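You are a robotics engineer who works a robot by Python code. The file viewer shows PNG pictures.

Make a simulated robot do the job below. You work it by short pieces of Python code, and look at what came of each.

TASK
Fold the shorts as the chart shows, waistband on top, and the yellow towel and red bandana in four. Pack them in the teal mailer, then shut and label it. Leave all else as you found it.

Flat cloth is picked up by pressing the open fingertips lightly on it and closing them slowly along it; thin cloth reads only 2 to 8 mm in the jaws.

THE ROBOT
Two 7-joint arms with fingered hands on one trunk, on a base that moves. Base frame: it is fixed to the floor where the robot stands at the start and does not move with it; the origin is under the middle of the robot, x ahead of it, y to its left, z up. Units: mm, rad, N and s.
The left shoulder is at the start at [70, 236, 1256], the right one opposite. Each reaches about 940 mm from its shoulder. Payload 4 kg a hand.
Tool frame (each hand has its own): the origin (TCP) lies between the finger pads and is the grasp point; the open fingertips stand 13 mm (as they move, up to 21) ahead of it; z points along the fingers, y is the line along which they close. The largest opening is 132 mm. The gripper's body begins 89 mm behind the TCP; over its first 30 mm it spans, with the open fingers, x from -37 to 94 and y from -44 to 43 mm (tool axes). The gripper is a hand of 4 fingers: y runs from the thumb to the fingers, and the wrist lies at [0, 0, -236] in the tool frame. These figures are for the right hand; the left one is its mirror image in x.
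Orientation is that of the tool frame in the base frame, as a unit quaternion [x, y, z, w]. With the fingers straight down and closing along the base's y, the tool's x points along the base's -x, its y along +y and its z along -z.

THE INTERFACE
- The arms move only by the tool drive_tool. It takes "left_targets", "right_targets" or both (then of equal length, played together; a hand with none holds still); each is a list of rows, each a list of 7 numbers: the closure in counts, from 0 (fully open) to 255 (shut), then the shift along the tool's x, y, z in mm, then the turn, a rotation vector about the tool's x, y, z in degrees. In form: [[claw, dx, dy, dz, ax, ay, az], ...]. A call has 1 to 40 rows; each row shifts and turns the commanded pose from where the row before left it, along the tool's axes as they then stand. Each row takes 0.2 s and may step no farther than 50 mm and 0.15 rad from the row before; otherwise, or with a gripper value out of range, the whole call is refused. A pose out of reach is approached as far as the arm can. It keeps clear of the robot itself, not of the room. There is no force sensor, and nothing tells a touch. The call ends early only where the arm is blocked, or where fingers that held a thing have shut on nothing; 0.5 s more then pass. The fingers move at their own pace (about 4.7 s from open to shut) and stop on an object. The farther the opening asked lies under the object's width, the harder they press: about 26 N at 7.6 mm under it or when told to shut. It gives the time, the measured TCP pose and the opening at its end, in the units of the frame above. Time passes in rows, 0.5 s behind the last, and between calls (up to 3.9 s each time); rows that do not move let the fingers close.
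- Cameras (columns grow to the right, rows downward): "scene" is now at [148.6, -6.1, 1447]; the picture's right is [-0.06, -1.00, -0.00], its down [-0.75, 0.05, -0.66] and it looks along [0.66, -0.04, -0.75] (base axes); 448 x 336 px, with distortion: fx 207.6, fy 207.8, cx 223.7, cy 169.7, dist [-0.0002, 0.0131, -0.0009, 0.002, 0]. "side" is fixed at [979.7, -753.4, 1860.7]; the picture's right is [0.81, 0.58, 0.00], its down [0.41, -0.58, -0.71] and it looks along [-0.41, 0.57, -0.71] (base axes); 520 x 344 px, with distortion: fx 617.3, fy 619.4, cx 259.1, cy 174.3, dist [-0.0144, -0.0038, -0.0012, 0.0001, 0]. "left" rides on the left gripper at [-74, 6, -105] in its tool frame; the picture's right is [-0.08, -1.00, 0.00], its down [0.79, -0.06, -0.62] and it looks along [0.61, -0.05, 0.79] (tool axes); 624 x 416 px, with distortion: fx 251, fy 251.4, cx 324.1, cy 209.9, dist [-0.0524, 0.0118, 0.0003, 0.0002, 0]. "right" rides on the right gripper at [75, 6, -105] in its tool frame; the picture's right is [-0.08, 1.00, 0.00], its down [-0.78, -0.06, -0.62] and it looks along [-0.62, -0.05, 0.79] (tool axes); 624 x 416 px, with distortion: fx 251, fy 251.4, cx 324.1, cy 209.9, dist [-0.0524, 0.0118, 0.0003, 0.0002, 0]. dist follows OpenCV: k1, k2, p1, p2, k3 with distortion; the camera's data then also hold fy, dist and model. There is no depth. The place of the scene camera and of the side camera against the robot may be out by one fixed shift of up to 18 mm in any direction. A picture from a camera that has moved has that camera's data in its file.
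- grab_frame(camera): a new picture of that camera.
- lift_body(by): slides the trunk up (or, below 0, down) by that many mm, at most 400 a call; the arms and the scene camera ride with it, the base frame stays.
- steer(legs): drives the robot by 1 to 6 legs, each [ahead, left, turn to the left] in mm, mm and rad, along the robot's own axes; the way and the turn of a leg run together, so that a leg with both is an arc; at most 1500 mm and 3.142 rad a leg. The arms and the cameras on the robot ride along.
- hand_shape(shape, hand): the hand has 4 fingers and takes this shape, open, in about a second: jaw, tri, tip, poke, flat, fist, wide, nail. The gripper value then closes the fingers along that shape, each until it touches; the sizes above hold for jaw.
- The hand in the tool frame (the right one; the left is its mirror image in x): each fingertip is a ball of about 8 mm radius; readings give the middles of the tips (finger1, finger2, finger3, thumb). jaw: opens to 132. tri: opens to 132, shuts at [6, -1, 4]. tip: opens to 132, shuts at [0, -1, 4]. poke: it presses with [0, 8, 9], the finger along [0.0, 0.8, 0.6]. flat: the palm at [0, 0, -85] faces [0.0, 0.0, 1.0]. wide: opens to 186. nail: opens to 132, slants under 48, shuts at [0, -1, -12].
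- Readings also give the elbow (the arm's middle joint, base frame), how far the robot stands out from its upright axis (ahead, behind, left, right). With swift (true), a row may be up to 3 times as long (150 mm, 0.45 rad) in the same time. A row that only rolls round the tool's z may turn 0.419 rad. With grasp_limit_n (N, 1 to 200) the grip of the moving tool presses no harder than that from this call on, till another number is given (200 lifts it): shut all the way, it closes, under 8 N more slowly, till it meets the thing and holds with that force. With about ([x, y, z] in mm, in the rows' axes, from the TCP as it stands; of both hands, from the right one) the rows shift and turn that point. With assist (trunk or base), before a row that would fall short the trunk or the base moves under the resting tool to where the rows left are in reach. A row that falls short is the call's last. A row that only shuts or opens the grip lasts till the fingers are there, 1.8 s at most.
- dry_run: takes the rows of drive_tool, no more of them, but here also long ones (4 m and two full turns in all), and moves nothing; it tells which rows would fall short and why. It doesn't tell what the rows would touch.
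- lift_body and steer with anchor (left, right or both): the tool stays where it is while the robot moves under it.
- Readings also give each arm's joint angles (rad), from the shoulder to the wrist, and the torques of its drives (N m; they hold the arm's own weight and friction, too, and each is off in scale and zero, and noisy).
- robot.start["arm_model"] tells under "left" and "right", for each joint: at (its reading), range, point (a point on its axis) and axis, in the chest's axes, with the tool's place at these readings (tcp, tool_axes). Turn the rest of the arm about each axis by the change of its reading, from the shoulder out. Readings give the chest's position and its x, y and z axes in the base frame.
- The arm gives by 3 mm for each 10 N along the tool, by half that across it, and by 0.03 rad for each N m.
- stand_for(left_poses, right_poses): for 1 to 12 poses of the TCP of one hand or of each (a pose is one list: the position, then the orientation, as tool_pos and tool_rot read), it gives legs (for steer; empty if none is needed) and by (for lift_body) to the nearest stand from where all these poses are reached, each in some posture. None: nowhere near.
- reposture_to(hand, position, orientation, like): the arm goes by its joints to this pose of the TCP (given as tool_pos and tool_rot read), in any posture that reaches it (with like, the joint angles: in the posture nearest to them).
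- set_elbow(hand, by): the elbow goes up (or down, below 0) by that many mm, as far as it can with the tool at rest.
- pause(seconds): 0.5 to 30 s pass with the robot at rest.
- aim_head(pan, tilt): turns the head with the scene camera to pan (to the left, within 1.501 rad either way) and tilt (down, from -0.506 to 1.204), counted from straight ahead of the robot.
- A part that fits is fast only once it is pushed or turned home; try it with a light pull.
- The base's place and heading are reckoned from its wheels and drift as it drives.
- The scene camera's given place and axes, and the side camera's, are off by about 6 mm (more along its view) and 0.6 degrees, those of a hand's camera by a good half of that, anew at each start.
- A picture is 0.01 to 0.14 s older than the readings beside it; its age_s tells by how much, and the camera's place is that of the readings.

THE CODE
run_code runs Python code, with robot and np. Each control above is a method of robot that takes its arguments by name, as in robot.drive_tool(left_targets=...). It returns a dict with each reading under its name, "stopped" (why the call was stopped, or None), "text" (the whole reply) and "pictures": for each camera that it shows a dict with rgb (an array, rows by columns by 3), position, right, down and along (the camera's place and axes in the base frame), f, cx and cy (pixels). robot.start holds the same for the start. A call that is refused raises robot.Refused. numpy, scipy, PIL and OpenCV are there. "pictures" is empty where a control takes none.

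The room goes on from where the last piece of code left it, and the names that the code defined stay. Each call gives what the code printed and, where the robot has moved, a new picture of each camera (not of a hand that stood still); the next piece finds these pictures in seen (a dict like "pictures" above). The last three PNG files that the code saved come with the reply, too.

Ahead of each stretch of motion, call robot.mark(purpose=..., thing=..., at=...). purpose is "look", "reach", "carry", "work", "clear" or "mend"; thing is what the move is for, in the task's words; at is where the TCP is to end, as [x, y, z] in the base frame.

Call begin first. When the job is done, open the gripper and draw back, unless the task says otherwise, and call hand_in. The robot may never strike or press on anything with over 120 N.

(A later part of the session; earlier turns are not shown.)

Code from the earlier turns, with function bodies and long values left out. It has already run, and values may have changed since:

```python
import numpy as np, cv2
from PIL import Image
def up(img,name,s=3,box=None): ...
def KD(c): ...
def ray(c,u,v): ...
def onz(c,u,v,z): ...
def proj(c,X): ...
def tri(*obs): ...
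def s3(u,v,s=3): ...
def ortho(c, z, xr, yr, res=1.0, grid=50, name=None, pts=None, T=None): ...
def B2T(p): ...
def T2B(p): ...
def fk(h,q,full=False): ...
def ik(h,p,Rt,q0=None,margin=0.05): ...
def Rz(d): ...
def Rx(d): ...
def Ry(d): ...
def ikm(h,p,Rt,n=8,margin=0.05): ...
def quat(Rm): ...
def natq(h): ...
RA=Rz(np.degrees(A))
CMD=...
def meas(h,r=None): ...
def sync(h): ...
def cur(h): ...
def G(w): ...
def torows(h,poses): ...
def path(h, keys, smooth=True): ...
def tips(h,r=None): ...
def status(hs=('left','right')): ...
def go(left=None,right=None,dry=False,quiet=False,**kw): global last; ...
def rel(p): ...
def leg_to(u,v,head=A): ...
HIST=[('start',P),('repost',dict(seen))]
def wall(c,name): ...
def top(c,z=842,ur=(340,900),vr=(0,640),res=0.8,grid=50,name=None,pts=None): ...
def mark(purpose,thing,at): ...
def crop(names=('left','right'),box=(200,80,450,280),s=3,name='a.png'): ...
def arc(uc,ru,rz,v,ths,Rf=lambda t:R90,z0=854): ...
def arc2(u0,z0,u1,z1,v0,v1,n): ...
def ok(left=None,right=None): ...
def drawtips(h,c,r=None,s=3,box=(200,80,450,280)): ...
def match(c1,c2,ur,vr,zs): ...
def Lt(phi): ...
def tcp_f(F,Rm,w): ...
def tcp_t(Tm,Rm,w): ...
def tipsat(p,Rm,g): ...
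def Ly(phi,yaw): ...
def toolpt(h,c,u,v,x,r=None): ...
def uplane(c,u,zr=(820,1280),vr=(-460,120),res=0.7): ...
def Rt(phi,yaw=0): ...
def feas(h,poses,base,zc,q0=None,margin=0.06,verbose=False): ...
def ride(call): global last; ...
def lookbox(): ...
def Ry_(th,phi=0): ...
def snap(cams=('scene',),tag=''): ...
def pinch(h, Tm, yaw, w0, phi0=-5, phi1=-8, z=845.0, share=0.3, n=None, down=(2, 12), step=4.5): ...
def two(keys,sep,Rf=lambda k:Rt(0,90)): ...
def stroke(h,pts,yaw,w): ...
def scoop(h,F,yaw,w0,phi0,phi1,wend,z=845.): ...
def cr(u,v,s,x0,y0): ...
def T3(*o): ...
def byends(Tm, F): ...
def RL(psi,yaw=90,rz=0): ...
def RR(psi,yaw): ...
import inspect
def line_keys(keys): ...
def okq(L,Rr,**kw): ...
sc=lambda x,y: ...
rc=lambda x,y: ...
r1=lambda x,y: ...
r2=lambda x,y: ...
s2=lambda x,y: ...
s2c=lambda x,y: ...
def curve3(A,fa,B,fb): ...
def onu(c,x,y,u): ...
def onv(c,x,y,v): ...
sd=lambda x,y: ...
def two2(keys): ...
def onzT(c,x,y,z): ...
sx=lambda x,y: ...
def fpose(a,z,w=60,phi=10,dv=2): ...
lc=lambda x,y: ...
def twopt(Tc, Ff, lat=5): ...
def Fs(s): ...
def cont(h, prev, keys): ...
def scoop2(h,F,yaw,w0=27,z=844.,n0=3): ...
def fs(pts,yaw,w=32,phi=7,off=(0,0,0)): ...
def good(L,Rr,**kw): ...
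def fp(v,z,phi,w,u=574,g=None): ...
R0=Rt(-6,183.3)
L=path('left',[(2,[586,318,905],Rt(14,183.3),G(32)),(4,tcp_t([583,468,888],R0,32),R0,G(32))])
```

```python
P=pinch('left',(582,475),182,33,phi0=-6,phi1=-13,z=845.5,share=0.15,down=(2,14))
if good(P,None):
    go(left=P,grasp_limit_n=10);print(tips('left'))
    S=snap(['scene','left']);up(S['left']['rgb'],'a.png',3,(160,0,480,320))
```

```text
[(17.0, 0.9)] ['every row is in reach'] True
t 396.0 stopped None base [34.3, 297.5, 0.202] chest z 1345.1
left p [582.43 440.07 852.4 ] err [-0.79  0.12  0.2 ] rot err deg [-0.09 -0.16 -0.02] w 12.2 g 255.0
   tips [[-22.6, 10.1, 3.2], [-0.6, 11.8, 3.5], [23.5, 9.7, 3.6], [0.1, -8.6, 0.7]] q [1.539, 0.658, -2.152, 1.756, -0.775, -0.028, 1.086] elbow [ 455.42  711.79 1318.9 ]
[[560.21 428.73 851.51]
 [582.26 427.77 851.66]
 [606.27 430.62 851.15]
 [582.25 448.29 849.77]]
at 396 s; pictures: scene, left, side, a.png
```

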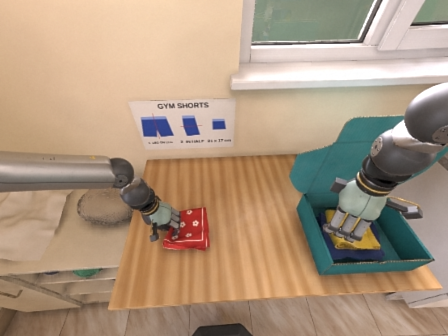

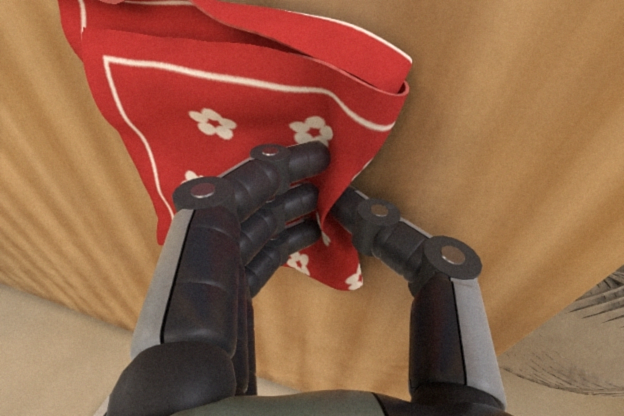

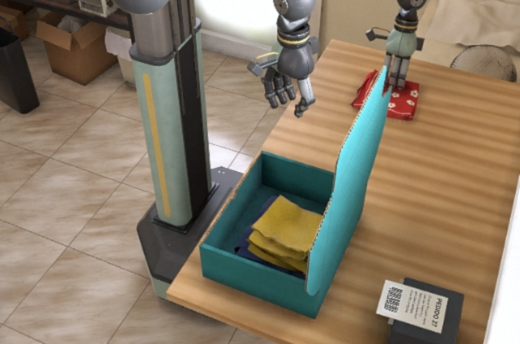

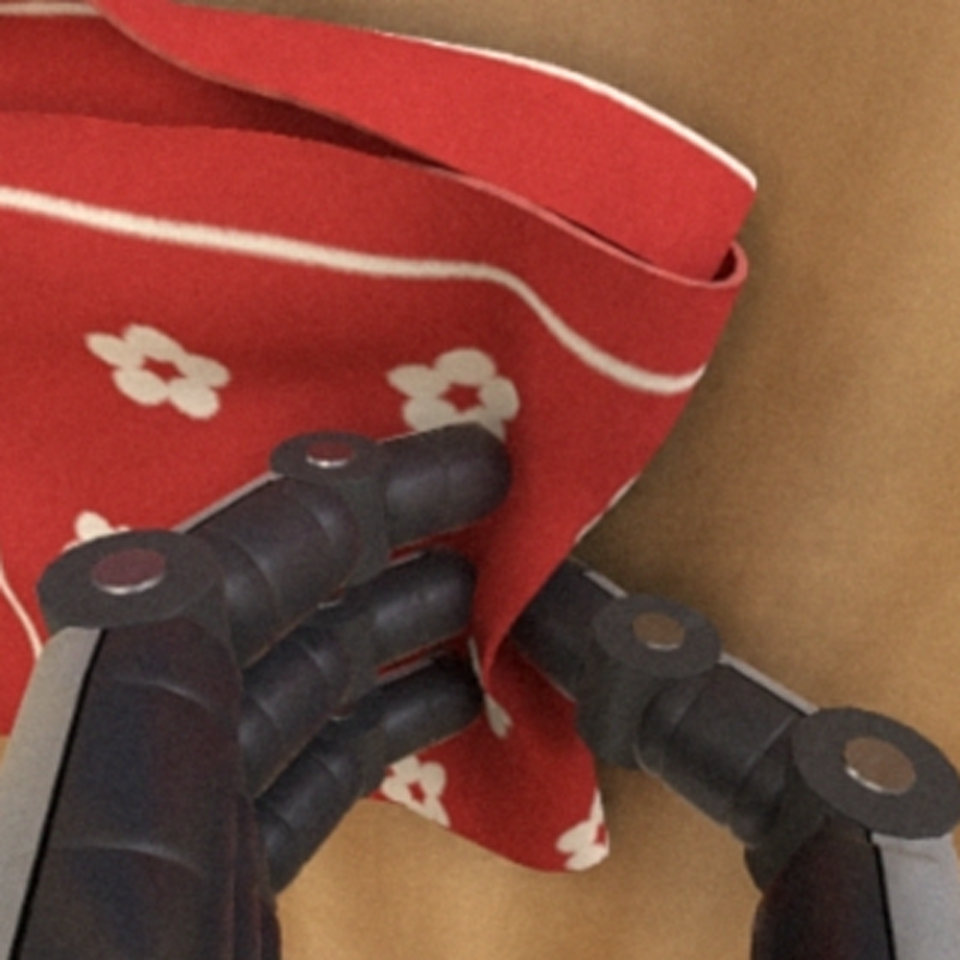

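```python
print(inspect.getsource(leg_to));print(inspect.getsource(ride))
info=[]
for i,hh in enumerate(HIST):
    d=hh if isinstance(hh,dict) else hh[-1]
    for k,c in d.items():
        if isinstance(c,dict) and 'rgb' in c and k=='scene':
            a=RA.T@np.array(c['along']);info.append((i,B2T(c['position']).round(),round(np.degrees(np.arctan2(a[1],a[0]))),round(np.degrees(np.arcsin(a[2])))))
print(info[:14]);print(type(HIST[0]))
up(robot.start['pictures']['scene']['rgb'],'a.png',3)
Image.fromarray(top(robot.start['pictures']['scene'],0,(-200,1000),(-1300,300),1.5,100)).save('b.png')
```

```text
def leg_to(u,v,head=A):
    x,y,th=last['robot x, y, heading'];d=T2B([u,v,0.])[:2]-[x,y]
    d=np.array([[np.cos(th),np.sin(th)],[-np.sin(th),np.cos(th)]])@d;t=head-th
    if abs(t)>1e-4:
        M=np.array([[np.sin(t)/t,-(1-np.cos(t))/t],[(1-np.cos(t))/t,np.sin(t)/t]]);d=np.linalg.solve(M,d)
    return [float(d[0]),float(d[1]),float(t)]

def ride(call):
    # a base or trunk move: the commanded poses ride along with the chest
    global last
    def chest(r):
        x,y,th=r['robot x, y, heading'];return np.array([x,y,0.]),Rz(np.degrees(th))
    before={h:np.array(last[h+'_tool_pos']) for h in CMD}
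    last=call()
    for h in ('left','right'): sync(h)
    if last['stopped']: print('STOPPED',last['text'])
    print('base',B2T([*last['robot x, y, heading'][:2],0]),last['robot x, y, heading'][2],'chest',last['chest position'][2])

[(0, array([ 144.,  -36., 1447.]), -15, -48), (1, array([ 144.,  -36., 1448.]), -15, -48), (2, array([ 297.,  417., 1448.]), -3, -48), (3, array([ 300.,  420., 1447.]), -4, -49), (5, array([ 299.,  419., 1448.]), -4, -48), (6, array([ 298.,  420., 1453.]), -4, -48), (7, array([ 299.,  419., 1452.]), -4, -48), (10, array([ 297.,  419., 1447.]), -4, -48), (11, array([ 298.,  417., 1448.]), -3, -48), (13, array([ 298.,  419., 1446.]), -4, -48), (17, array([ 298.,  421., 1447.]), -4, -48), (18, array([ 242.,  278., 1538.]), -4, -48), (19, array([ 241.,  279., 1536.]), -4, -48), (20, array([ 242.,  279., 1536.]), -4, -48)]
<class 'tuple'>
at 396 s; pictures: a.png, b.png
```

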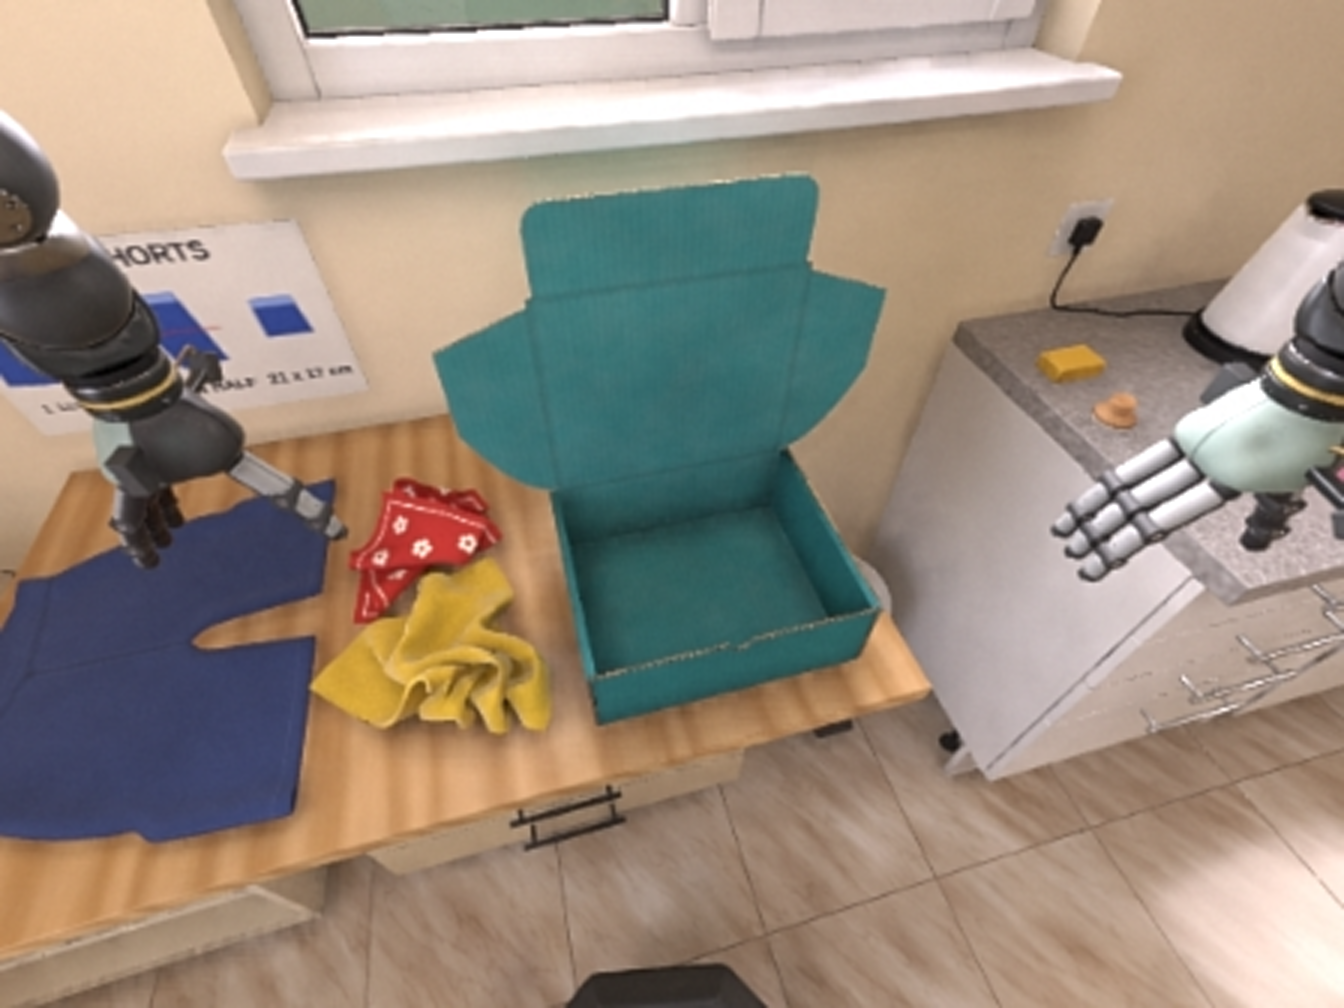

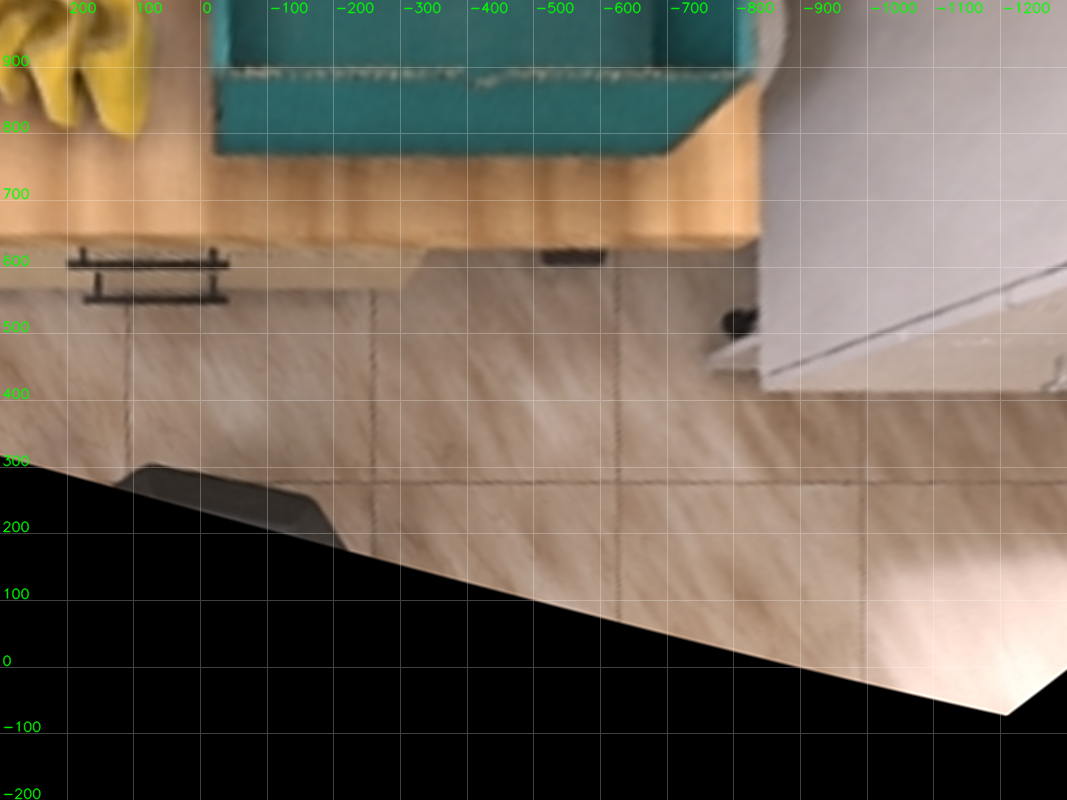

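```python
p,Rm,g=cur('left')
L=path('left',[(2,p+[0,-3,16],Rt(-13,182),255),(3,[578,400,935],Rt(-12,181),255),(3,[570,350,1020],Rt(-10,180),255),(3,[558,300,1100],Rt(-8,180),255)])
if good(L,None):
    mark('carry','red bandana',[525,-125,920])
    go(left=L,grasp_limit_n=10)
    S=snap(['scene','left','side','right']);up(S['left']['rgb'],'a.png',3,(160,0,480,320))
    up(S['side']['rgb'],'c.png',9,(320,0,440,120))
    up(S['scene']['rgb'],'b.png',10,(160,150,260,250))
```

```text
[(34.1, 0.7)] ['every row is in reach'] True
t 398.8 stopped None base [34.3, 297.5, 0.202] chest z 1345.1
left p [ 556.98  300.22 1099.6 ] err [-1.02  0.22 -0.4 ] rot err deg [ 0.03 -0.1  -0.05] w 6.1 g 255.0
   tips [[-23.0, 7.2, 4.4], [0.2, 12.5, 4.7], [23.8, 7.0, 3.2], [0.5, -7.4, 1.1]] q [1.962, 0.368, -1.836, 1.943, -1.18, 0.288, 1.602] elbow [ 477.46  617.29 1465.1 ]
at 399 s; pictures: scene, left, side, a.png, c.png, b.png
```

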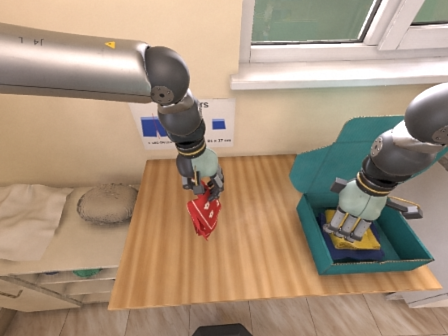

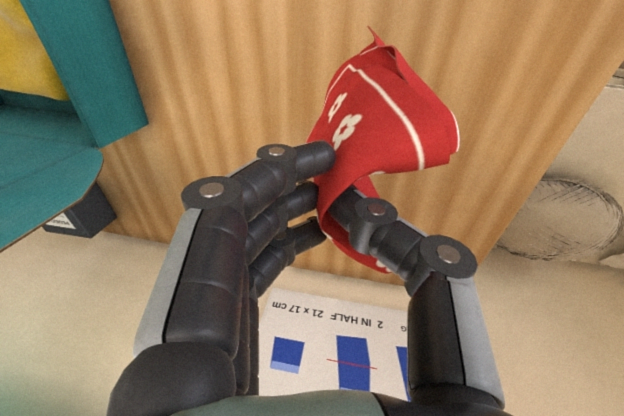

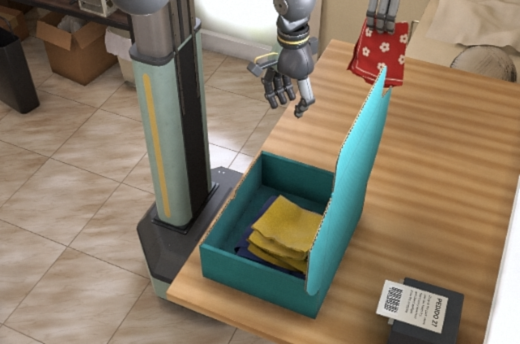

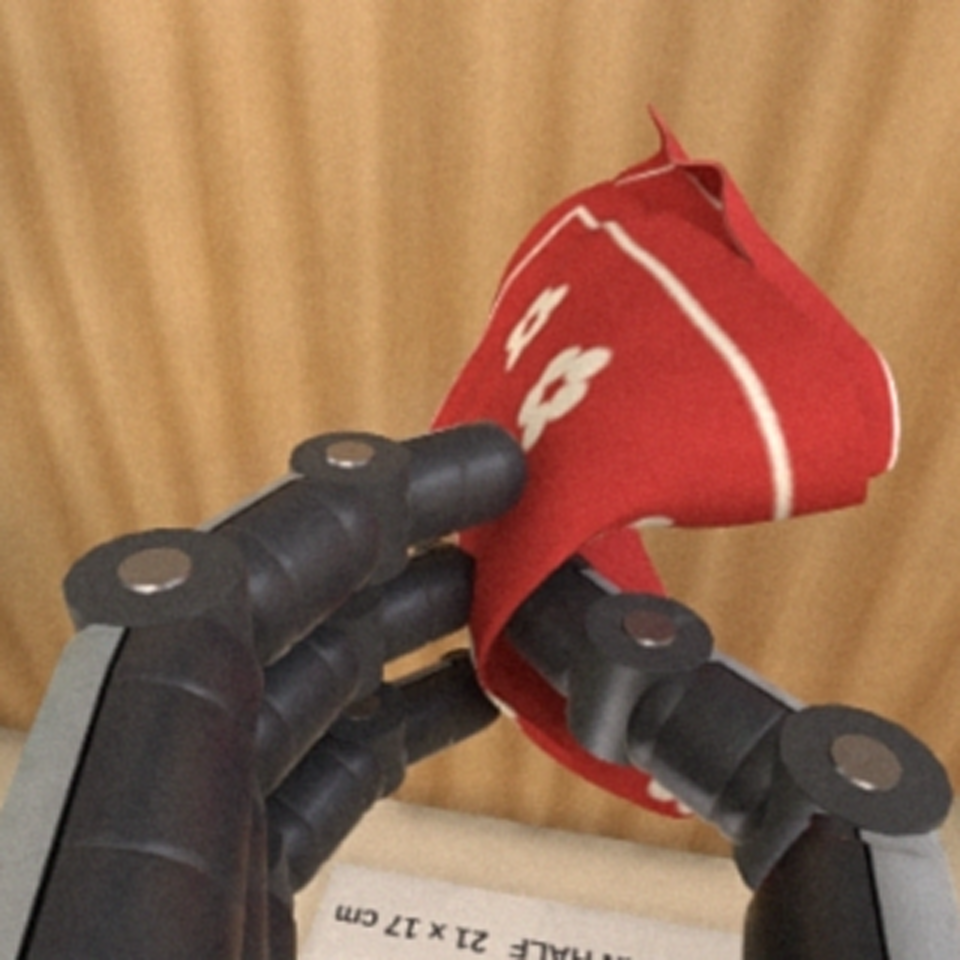

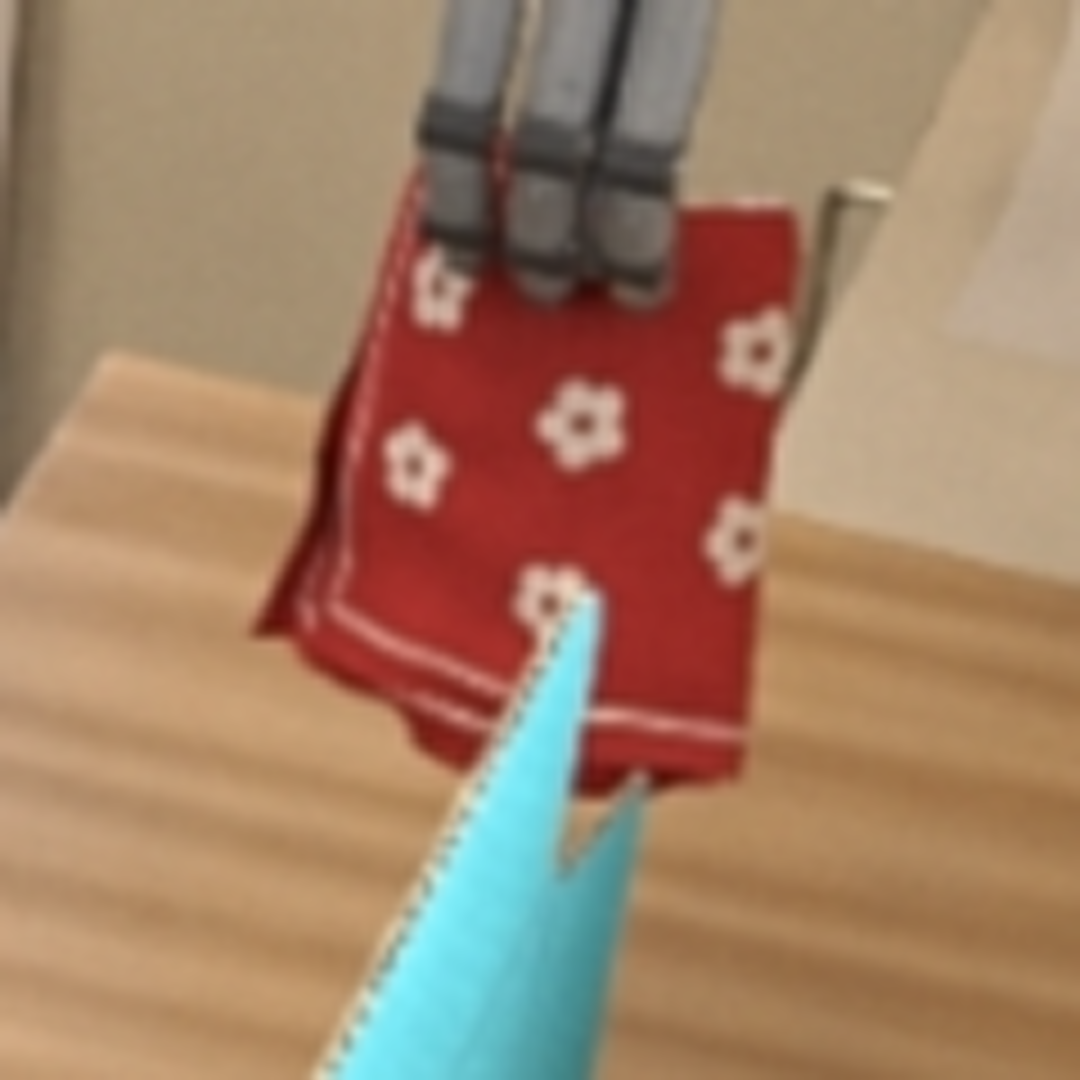

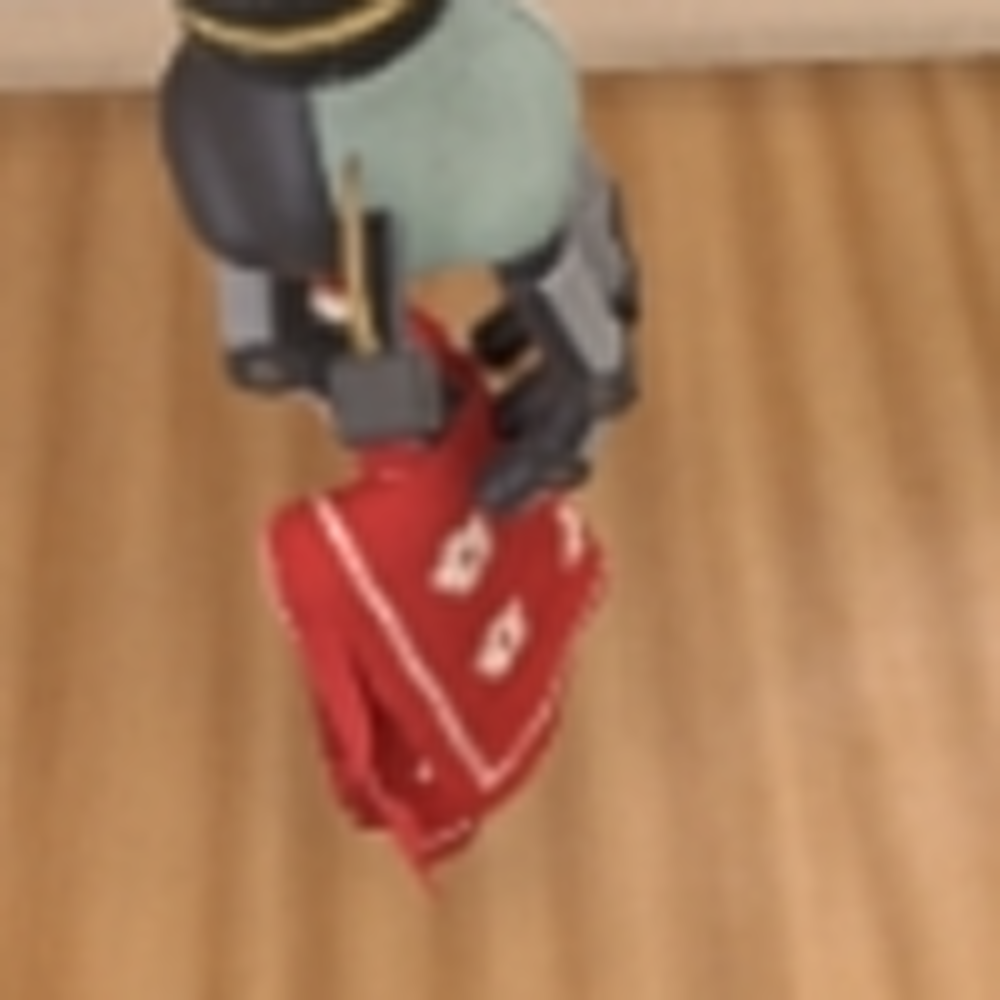

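```python
status()
S=snap(['scene','side','left','right'])
up(S['scene']['rgb'],'a.png',2)
up(S['side']['rgb'],'b.png',2)
up(S['left']['rgb'],'c.png',1.5)
```

```text
t 398.8 stopped None base [34.3, 297.5, 0.202] chest z 1345.1
left p [ 556.98  300.22 1099.6 ] err [-1.02  0.22 -0.4 ] rot err deg [ 0.03 -0.1  -0.05] w 6.1 g 255.0
   tips [[-23.0, 7.2, 4.4], [0.2, 12.5, 4.7], [23.8, 7.0, 3.2], [0.5, -7.4, 1.1]] q [1.962, 0.368, -1.836, 1.943, -1.18, 0.288, 1.602] elbow [ 477.46  617.29 1465.1 ]
right p [ 459.38  -20.7  1075.2 ] err [-0.62 -0.7   0.2 ] rot err deg [-0.15  0.06  0.06] w 31.0 g 193.0
   tips [[23.0, 25.1, 5.7], [0.1, 24.0, 5.3], [-22.6, 23.7, 4.6], [0.3, -25.8, 3.8]] q [2.225, 1.152, -2.155, 2.416, -1.4, 0.18, 0.152] elbow [ 305.14 -256.74 1432.  ]
at 401 s; pictures: a.png, b.png, c.png
```

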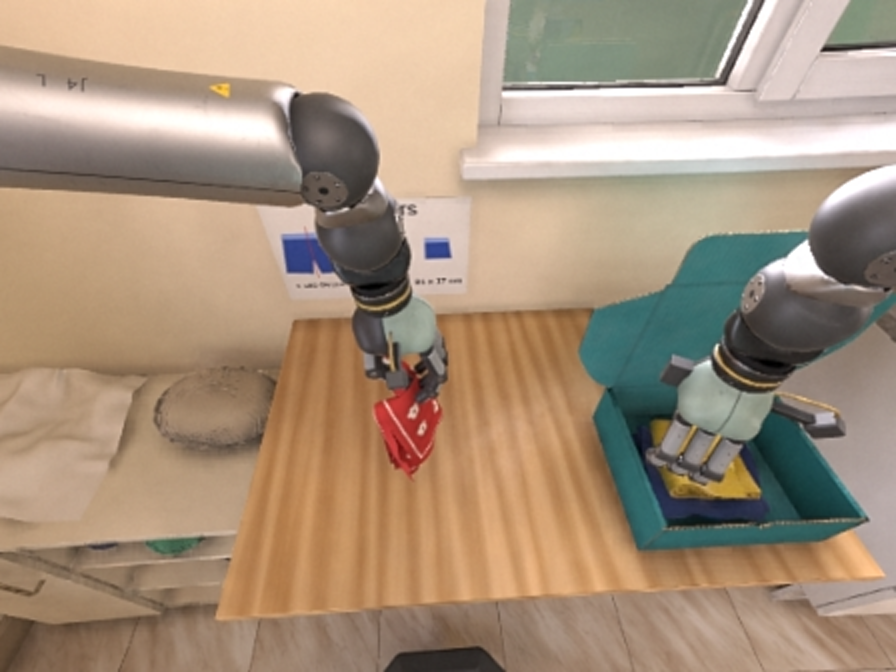

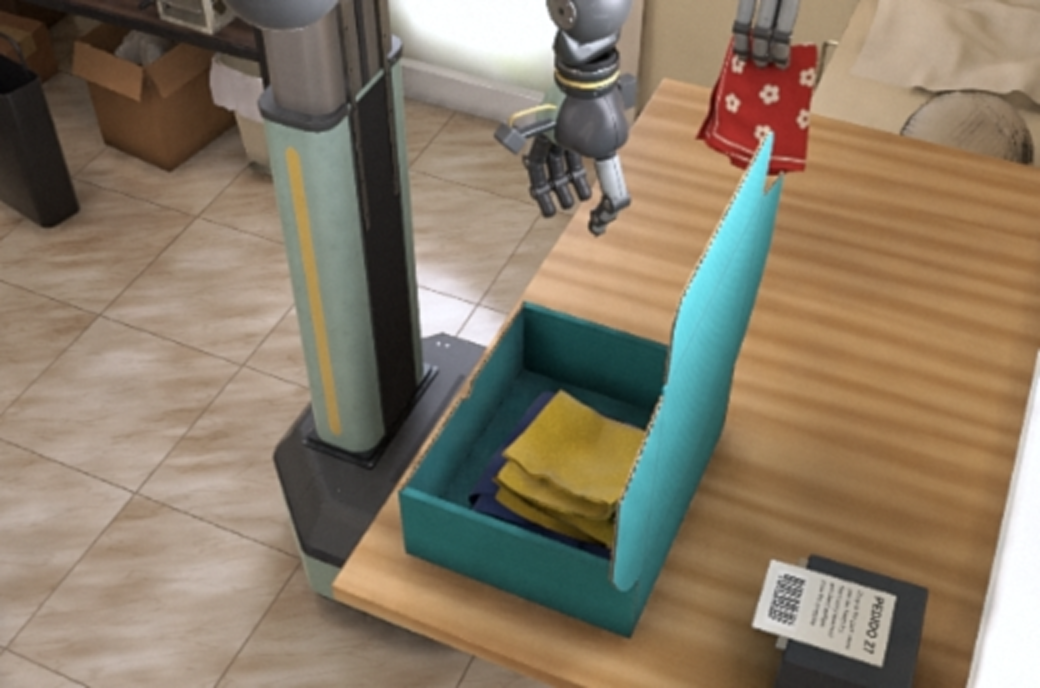

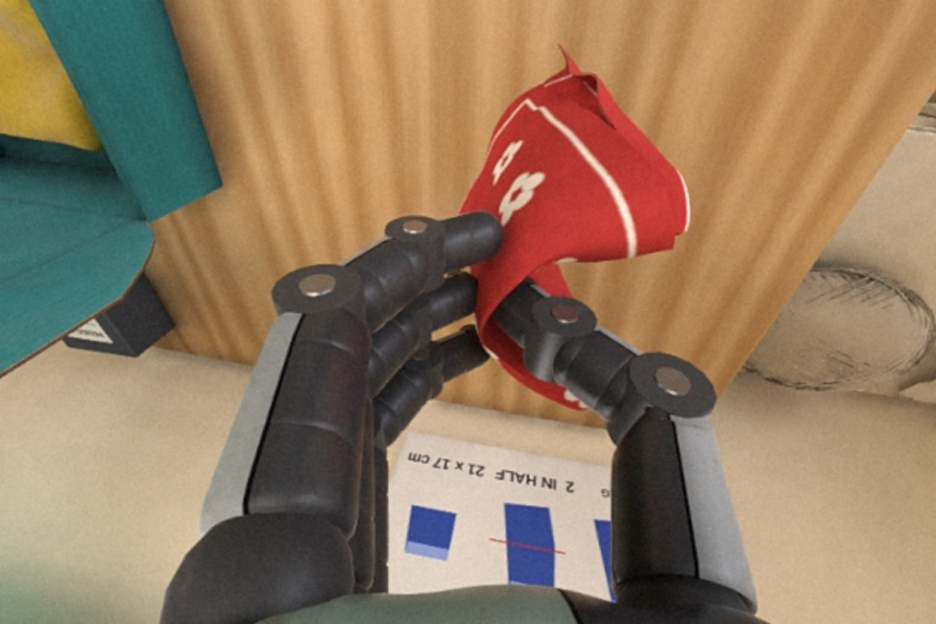

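```python
mark('carry','red bandana',(524,-157,1100))
ride(lambda: robot.steer(legs=[leg_to(60,-173)]))
status()
S=snap(['scene','side','left','right'])
up(S['scene']['rgb'],'a.png',2.5)
up(S['side']['rgb'],'b.png',2)
up(S['right']['rgb'],'c.png',1.5)
print(S['scene']['along'])
```

```text
base [  64.58 -184.72    0.  ] 0.211 chest 1345.0
t 404.2 stopped None base [101.0, -167.6, 0.211] chest z 1345.0
left p [ 524.16 -161.94 1099.4 ] err [0. 0. 0.] rot err deg [0. 0. 0.] w 6.1 g 255.0
   tips [[-23.0, 7.2, 4.4], [0.2, 12.5, 4.7], [23.8, 7.0, 3.2], [0.5, -7.4, 1.1]] q [1.962, 0.37, -1.836, 1.944, -1.178, 0.288, 1.602] elbow [ 441.51  152.92 1465.  ]
right p [ 429.25 -483.63 1075.8 ] err [0. 0. 0.] rot err deg [0. 0. 0.] w 31.0 g 193.0
   tips [[23.0, 25.1, 5.7], [0.1, 24.0, 5.3], [-22.6, 23.7, 4.6], [0.3, -25.8, 3.8]] q [2.225, 1.152, -2.155, 2.416, -1.398, 0.18, 0.152] elbow [ 277.92 -723.34 1432.1 ]
[ 0.66  0.1  -0.75]
at 405 s; pictures: scene, right, left, side, a.png, b.png, c.png
```

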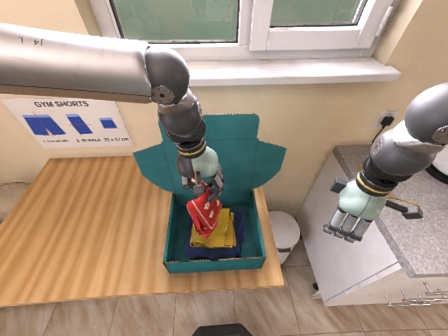

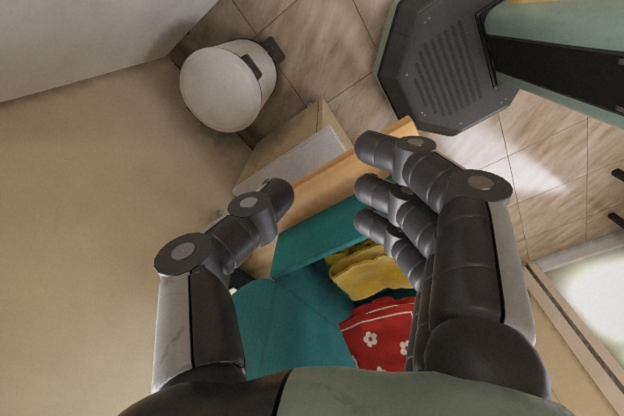

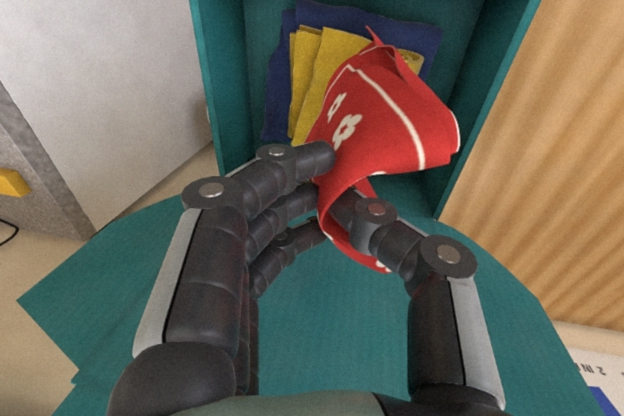

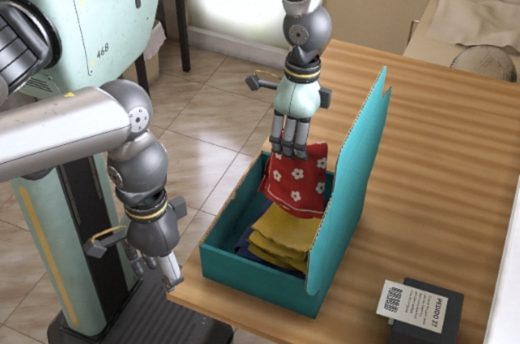

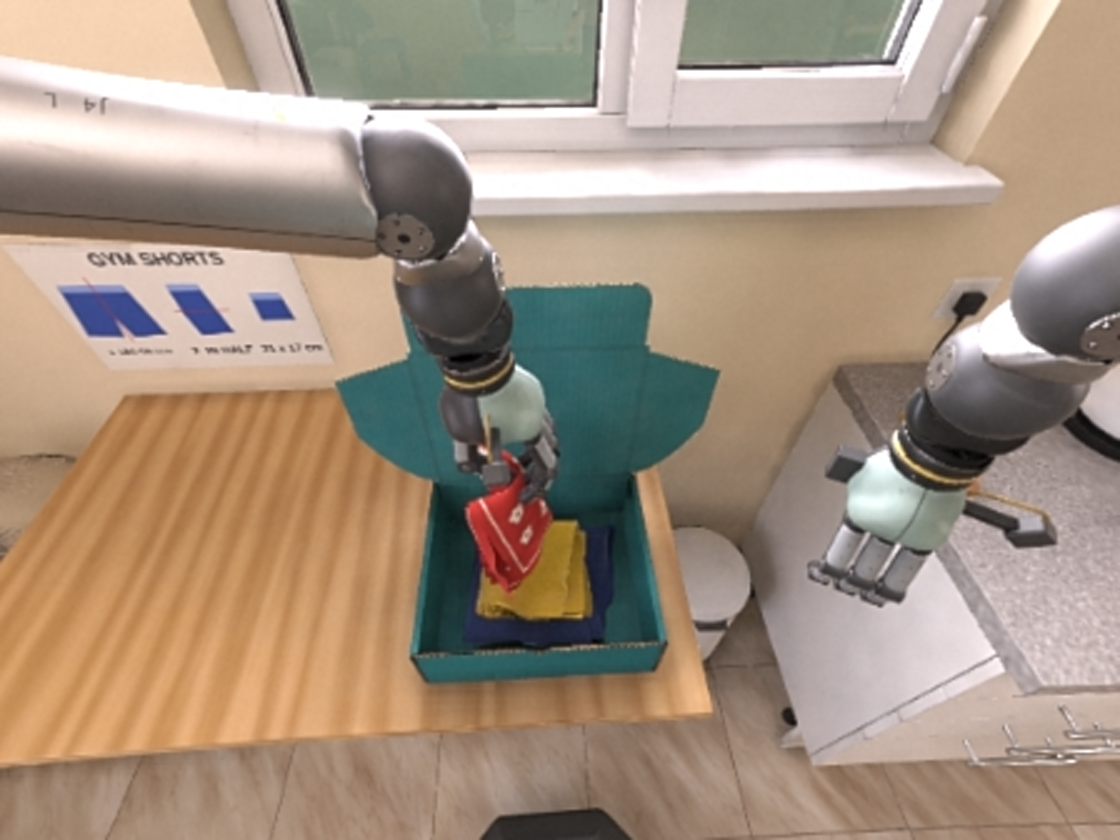

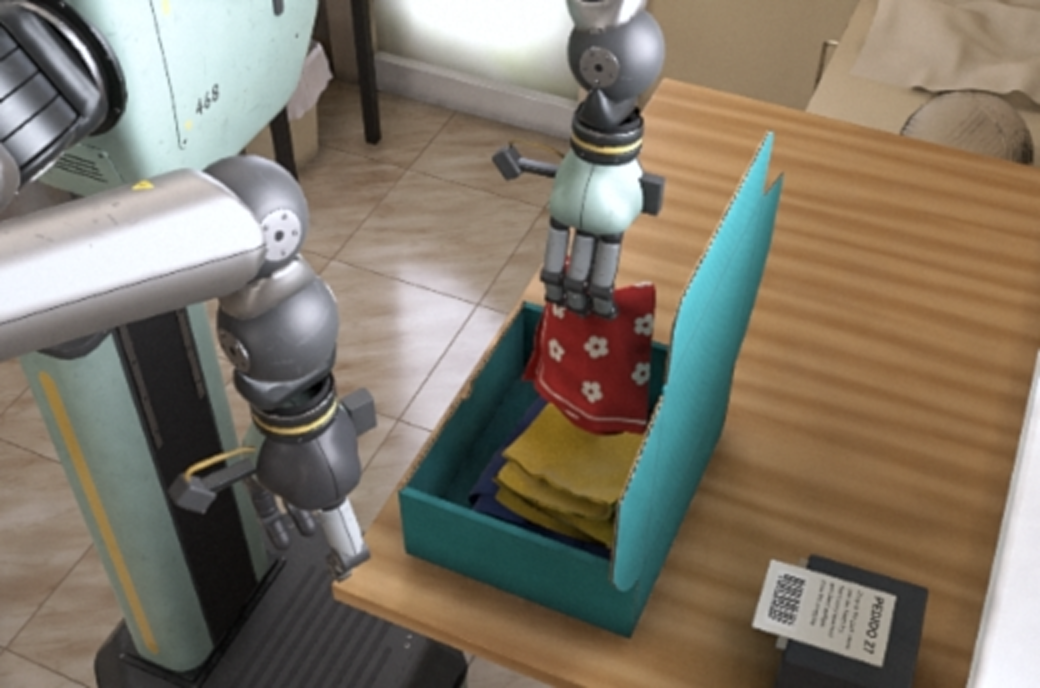

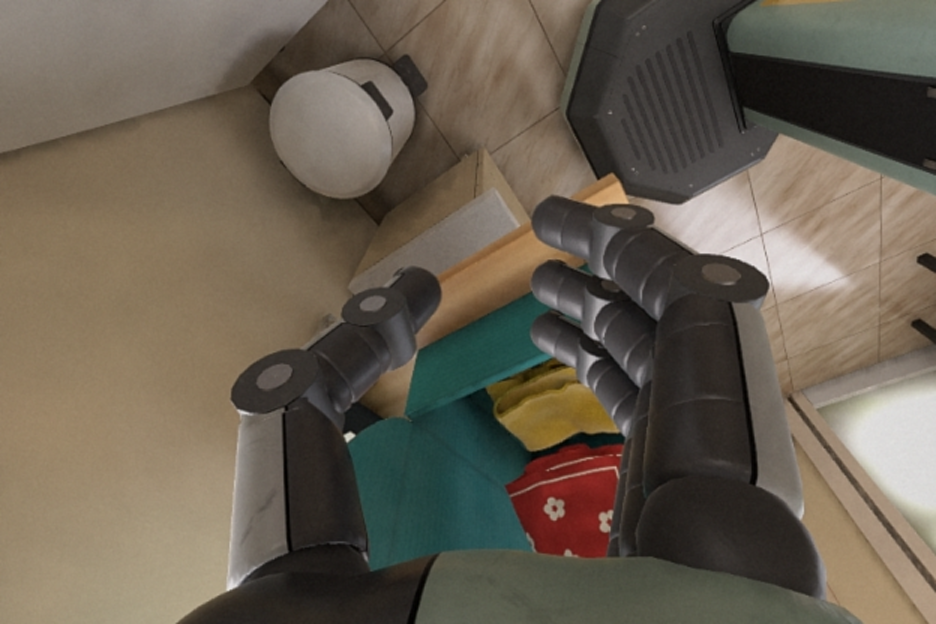

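```python
sc=dict(S['scene'],cx=S['scene']['cx']-2.2,cy=S['scene']['cy']-0.8)
up(S['scene']['rgb'],'a.png',6,(125,105,295,285))
for nm,(x,y) in dict(fl=(411/2.5,655/2.5),fr=(667/2.5,642/2.5),bl=(433/2.5,481/2.5),br=(638/2.5,473/2.5)).items():
    print(nm,onzT(sc,x-.3,y-.3,933),onzT(S['scene'],x-.3,y-.3,933))
Image.fromarray(top(S['left'],933,(380,700),(-360,20),0.5,50)).save('b.png')
Image.fromarray(top(sc,933,(380,700),(-360,20),0.5,50)).save('c.png')
```

```text
fl [408.5 -37.8 933. ] [410.9 -31.4 933. ]
fr [ 407.8 -325.   933. ] [ 410.3 -319.2  933. ]
bl [644.  -38.4 933. ] [647.9 -30.3 933. ]
br [ 642.7 -330.   933. ] [ 646.6 -322.7  933. ]
at 405 s; pictures: a.png, b.png, c.png
```

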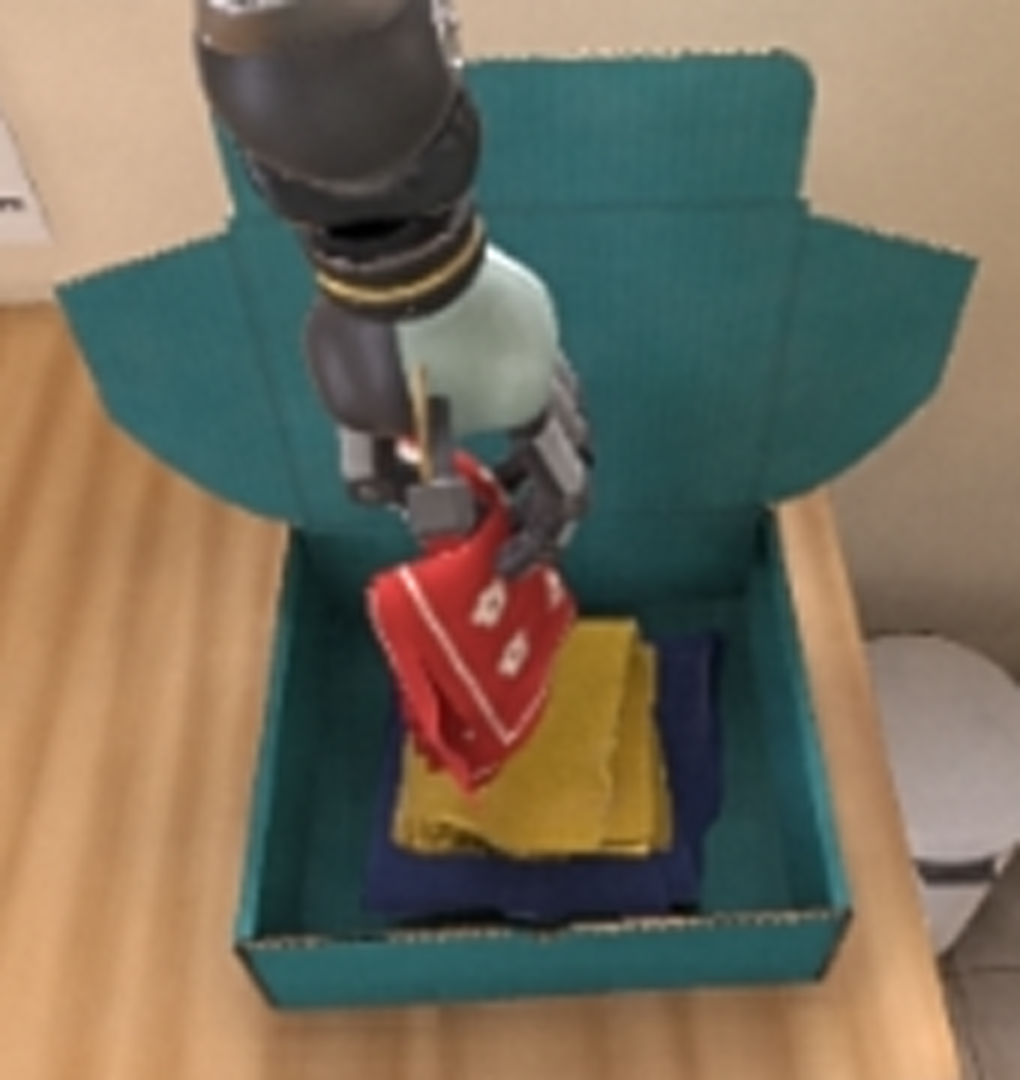

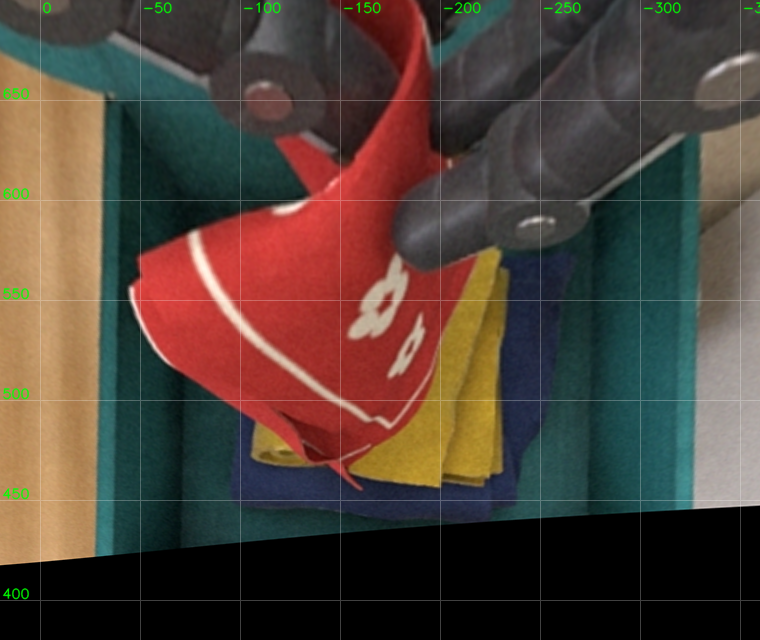

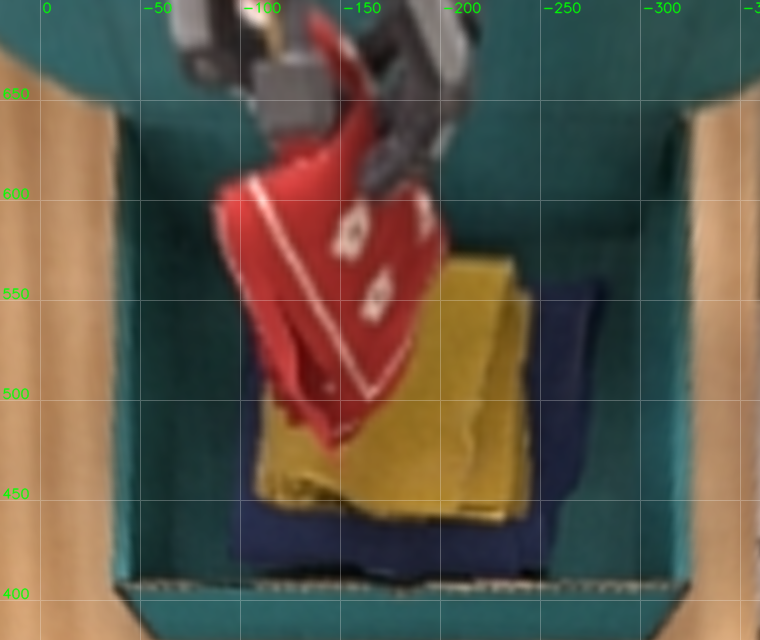

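```python
L=S['left'];sd=S['side']
up(L['rgb'],'a.png',3,(240,0,500,290))
up(sd['rgb'],'b.png',6,(230,120,350,290))
print(T3((L,367,27),(sc,202.5,236.7)))
print(T3((L,460,140),(sc,186.5,203)))
print(T3((L,358,68),(sc,209.5,228.5)))
print(T3((L,323,27),(sc,225.5,247)))
```

```text
(array([ 451.92, -153.66,  988.5 ]), [5.7, 5.7])
(array([ 480.85, -118.63, 1113.39]), [0.2, 0.2])
(array([ 482.68, -164.53,  968.65]), [2.4, 2.4])
(array([ 459.98, -210.62,  878.93]), [2.9, 2.9])
at 405 s; pictures: a.png, b.png
```

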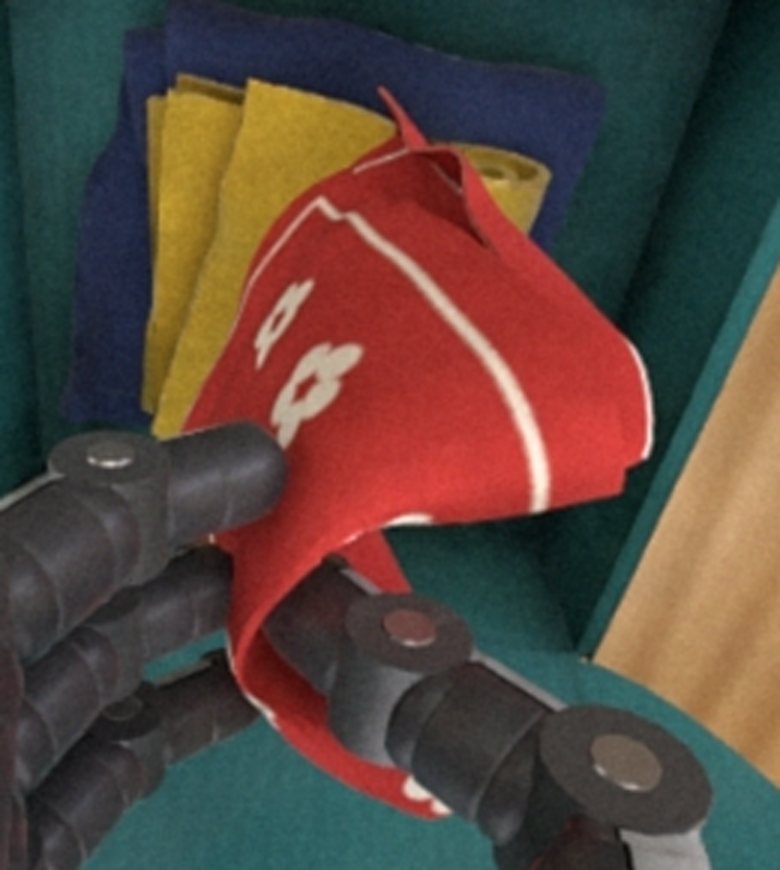

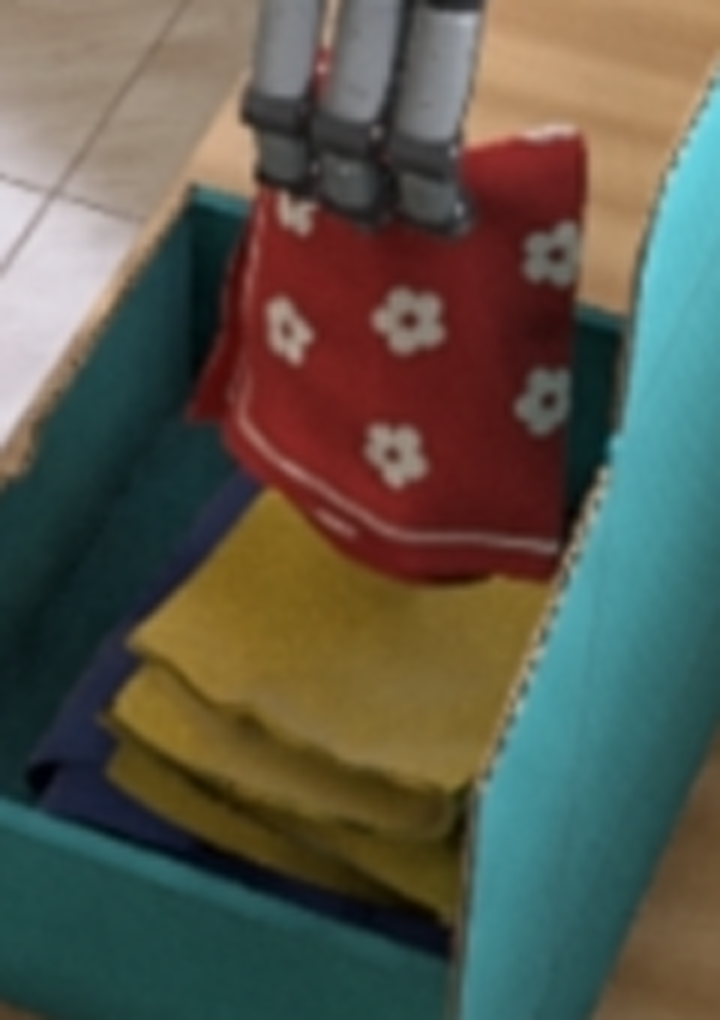

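```python
mark('carry','red bandana',(533,-132,917))
P=path('left',[(4,(531,-245,1058),Rt(-14,180),255),(2,(533,-247,1030),Rt(-18,180),255),(2,(533,-220,1008),Rt(-22,180),255),(2,(533,-183,977),Rt(-26,180),255),(2,(533,-150,942),Rt(-28,180),255),(2,(533,-132,917),Rt(-28,180),255)])
if good(P,None): go(left=P)
S=snap(['scene','side','left'])
up(S['scene']['rgb'],'a.png',6,(125,135,295,285))
up(S['side']['rgb'],'b.png',5,(190,140,350,320))
```

```text
[(33.0, 2.0)] ['every row is in reach'] True
t 408.1 stopped None base [100.9, -167.8, 0.211] chest z 1347.8
left p [ 532.88 -132.91  916.6 ] err [-0.12 -0.91 -0.4 ] rot err deg [-0.05 -0.03 -0.08] w 5.9 g 255.0
   tips [[-23.0, 7.2, 4.4], [0.2, 12.5, 4.7], [23.8, 7.0, 3.2], [0.5, -7.4, 1.1]] q [1.529, 0.653, -2.021, 1.868, -0.672, 0.03, 1.141] elbow [ 420.81  243.06 1322.  ]
at 408 s; pictures: scene, left, side, a.png, b.png
```

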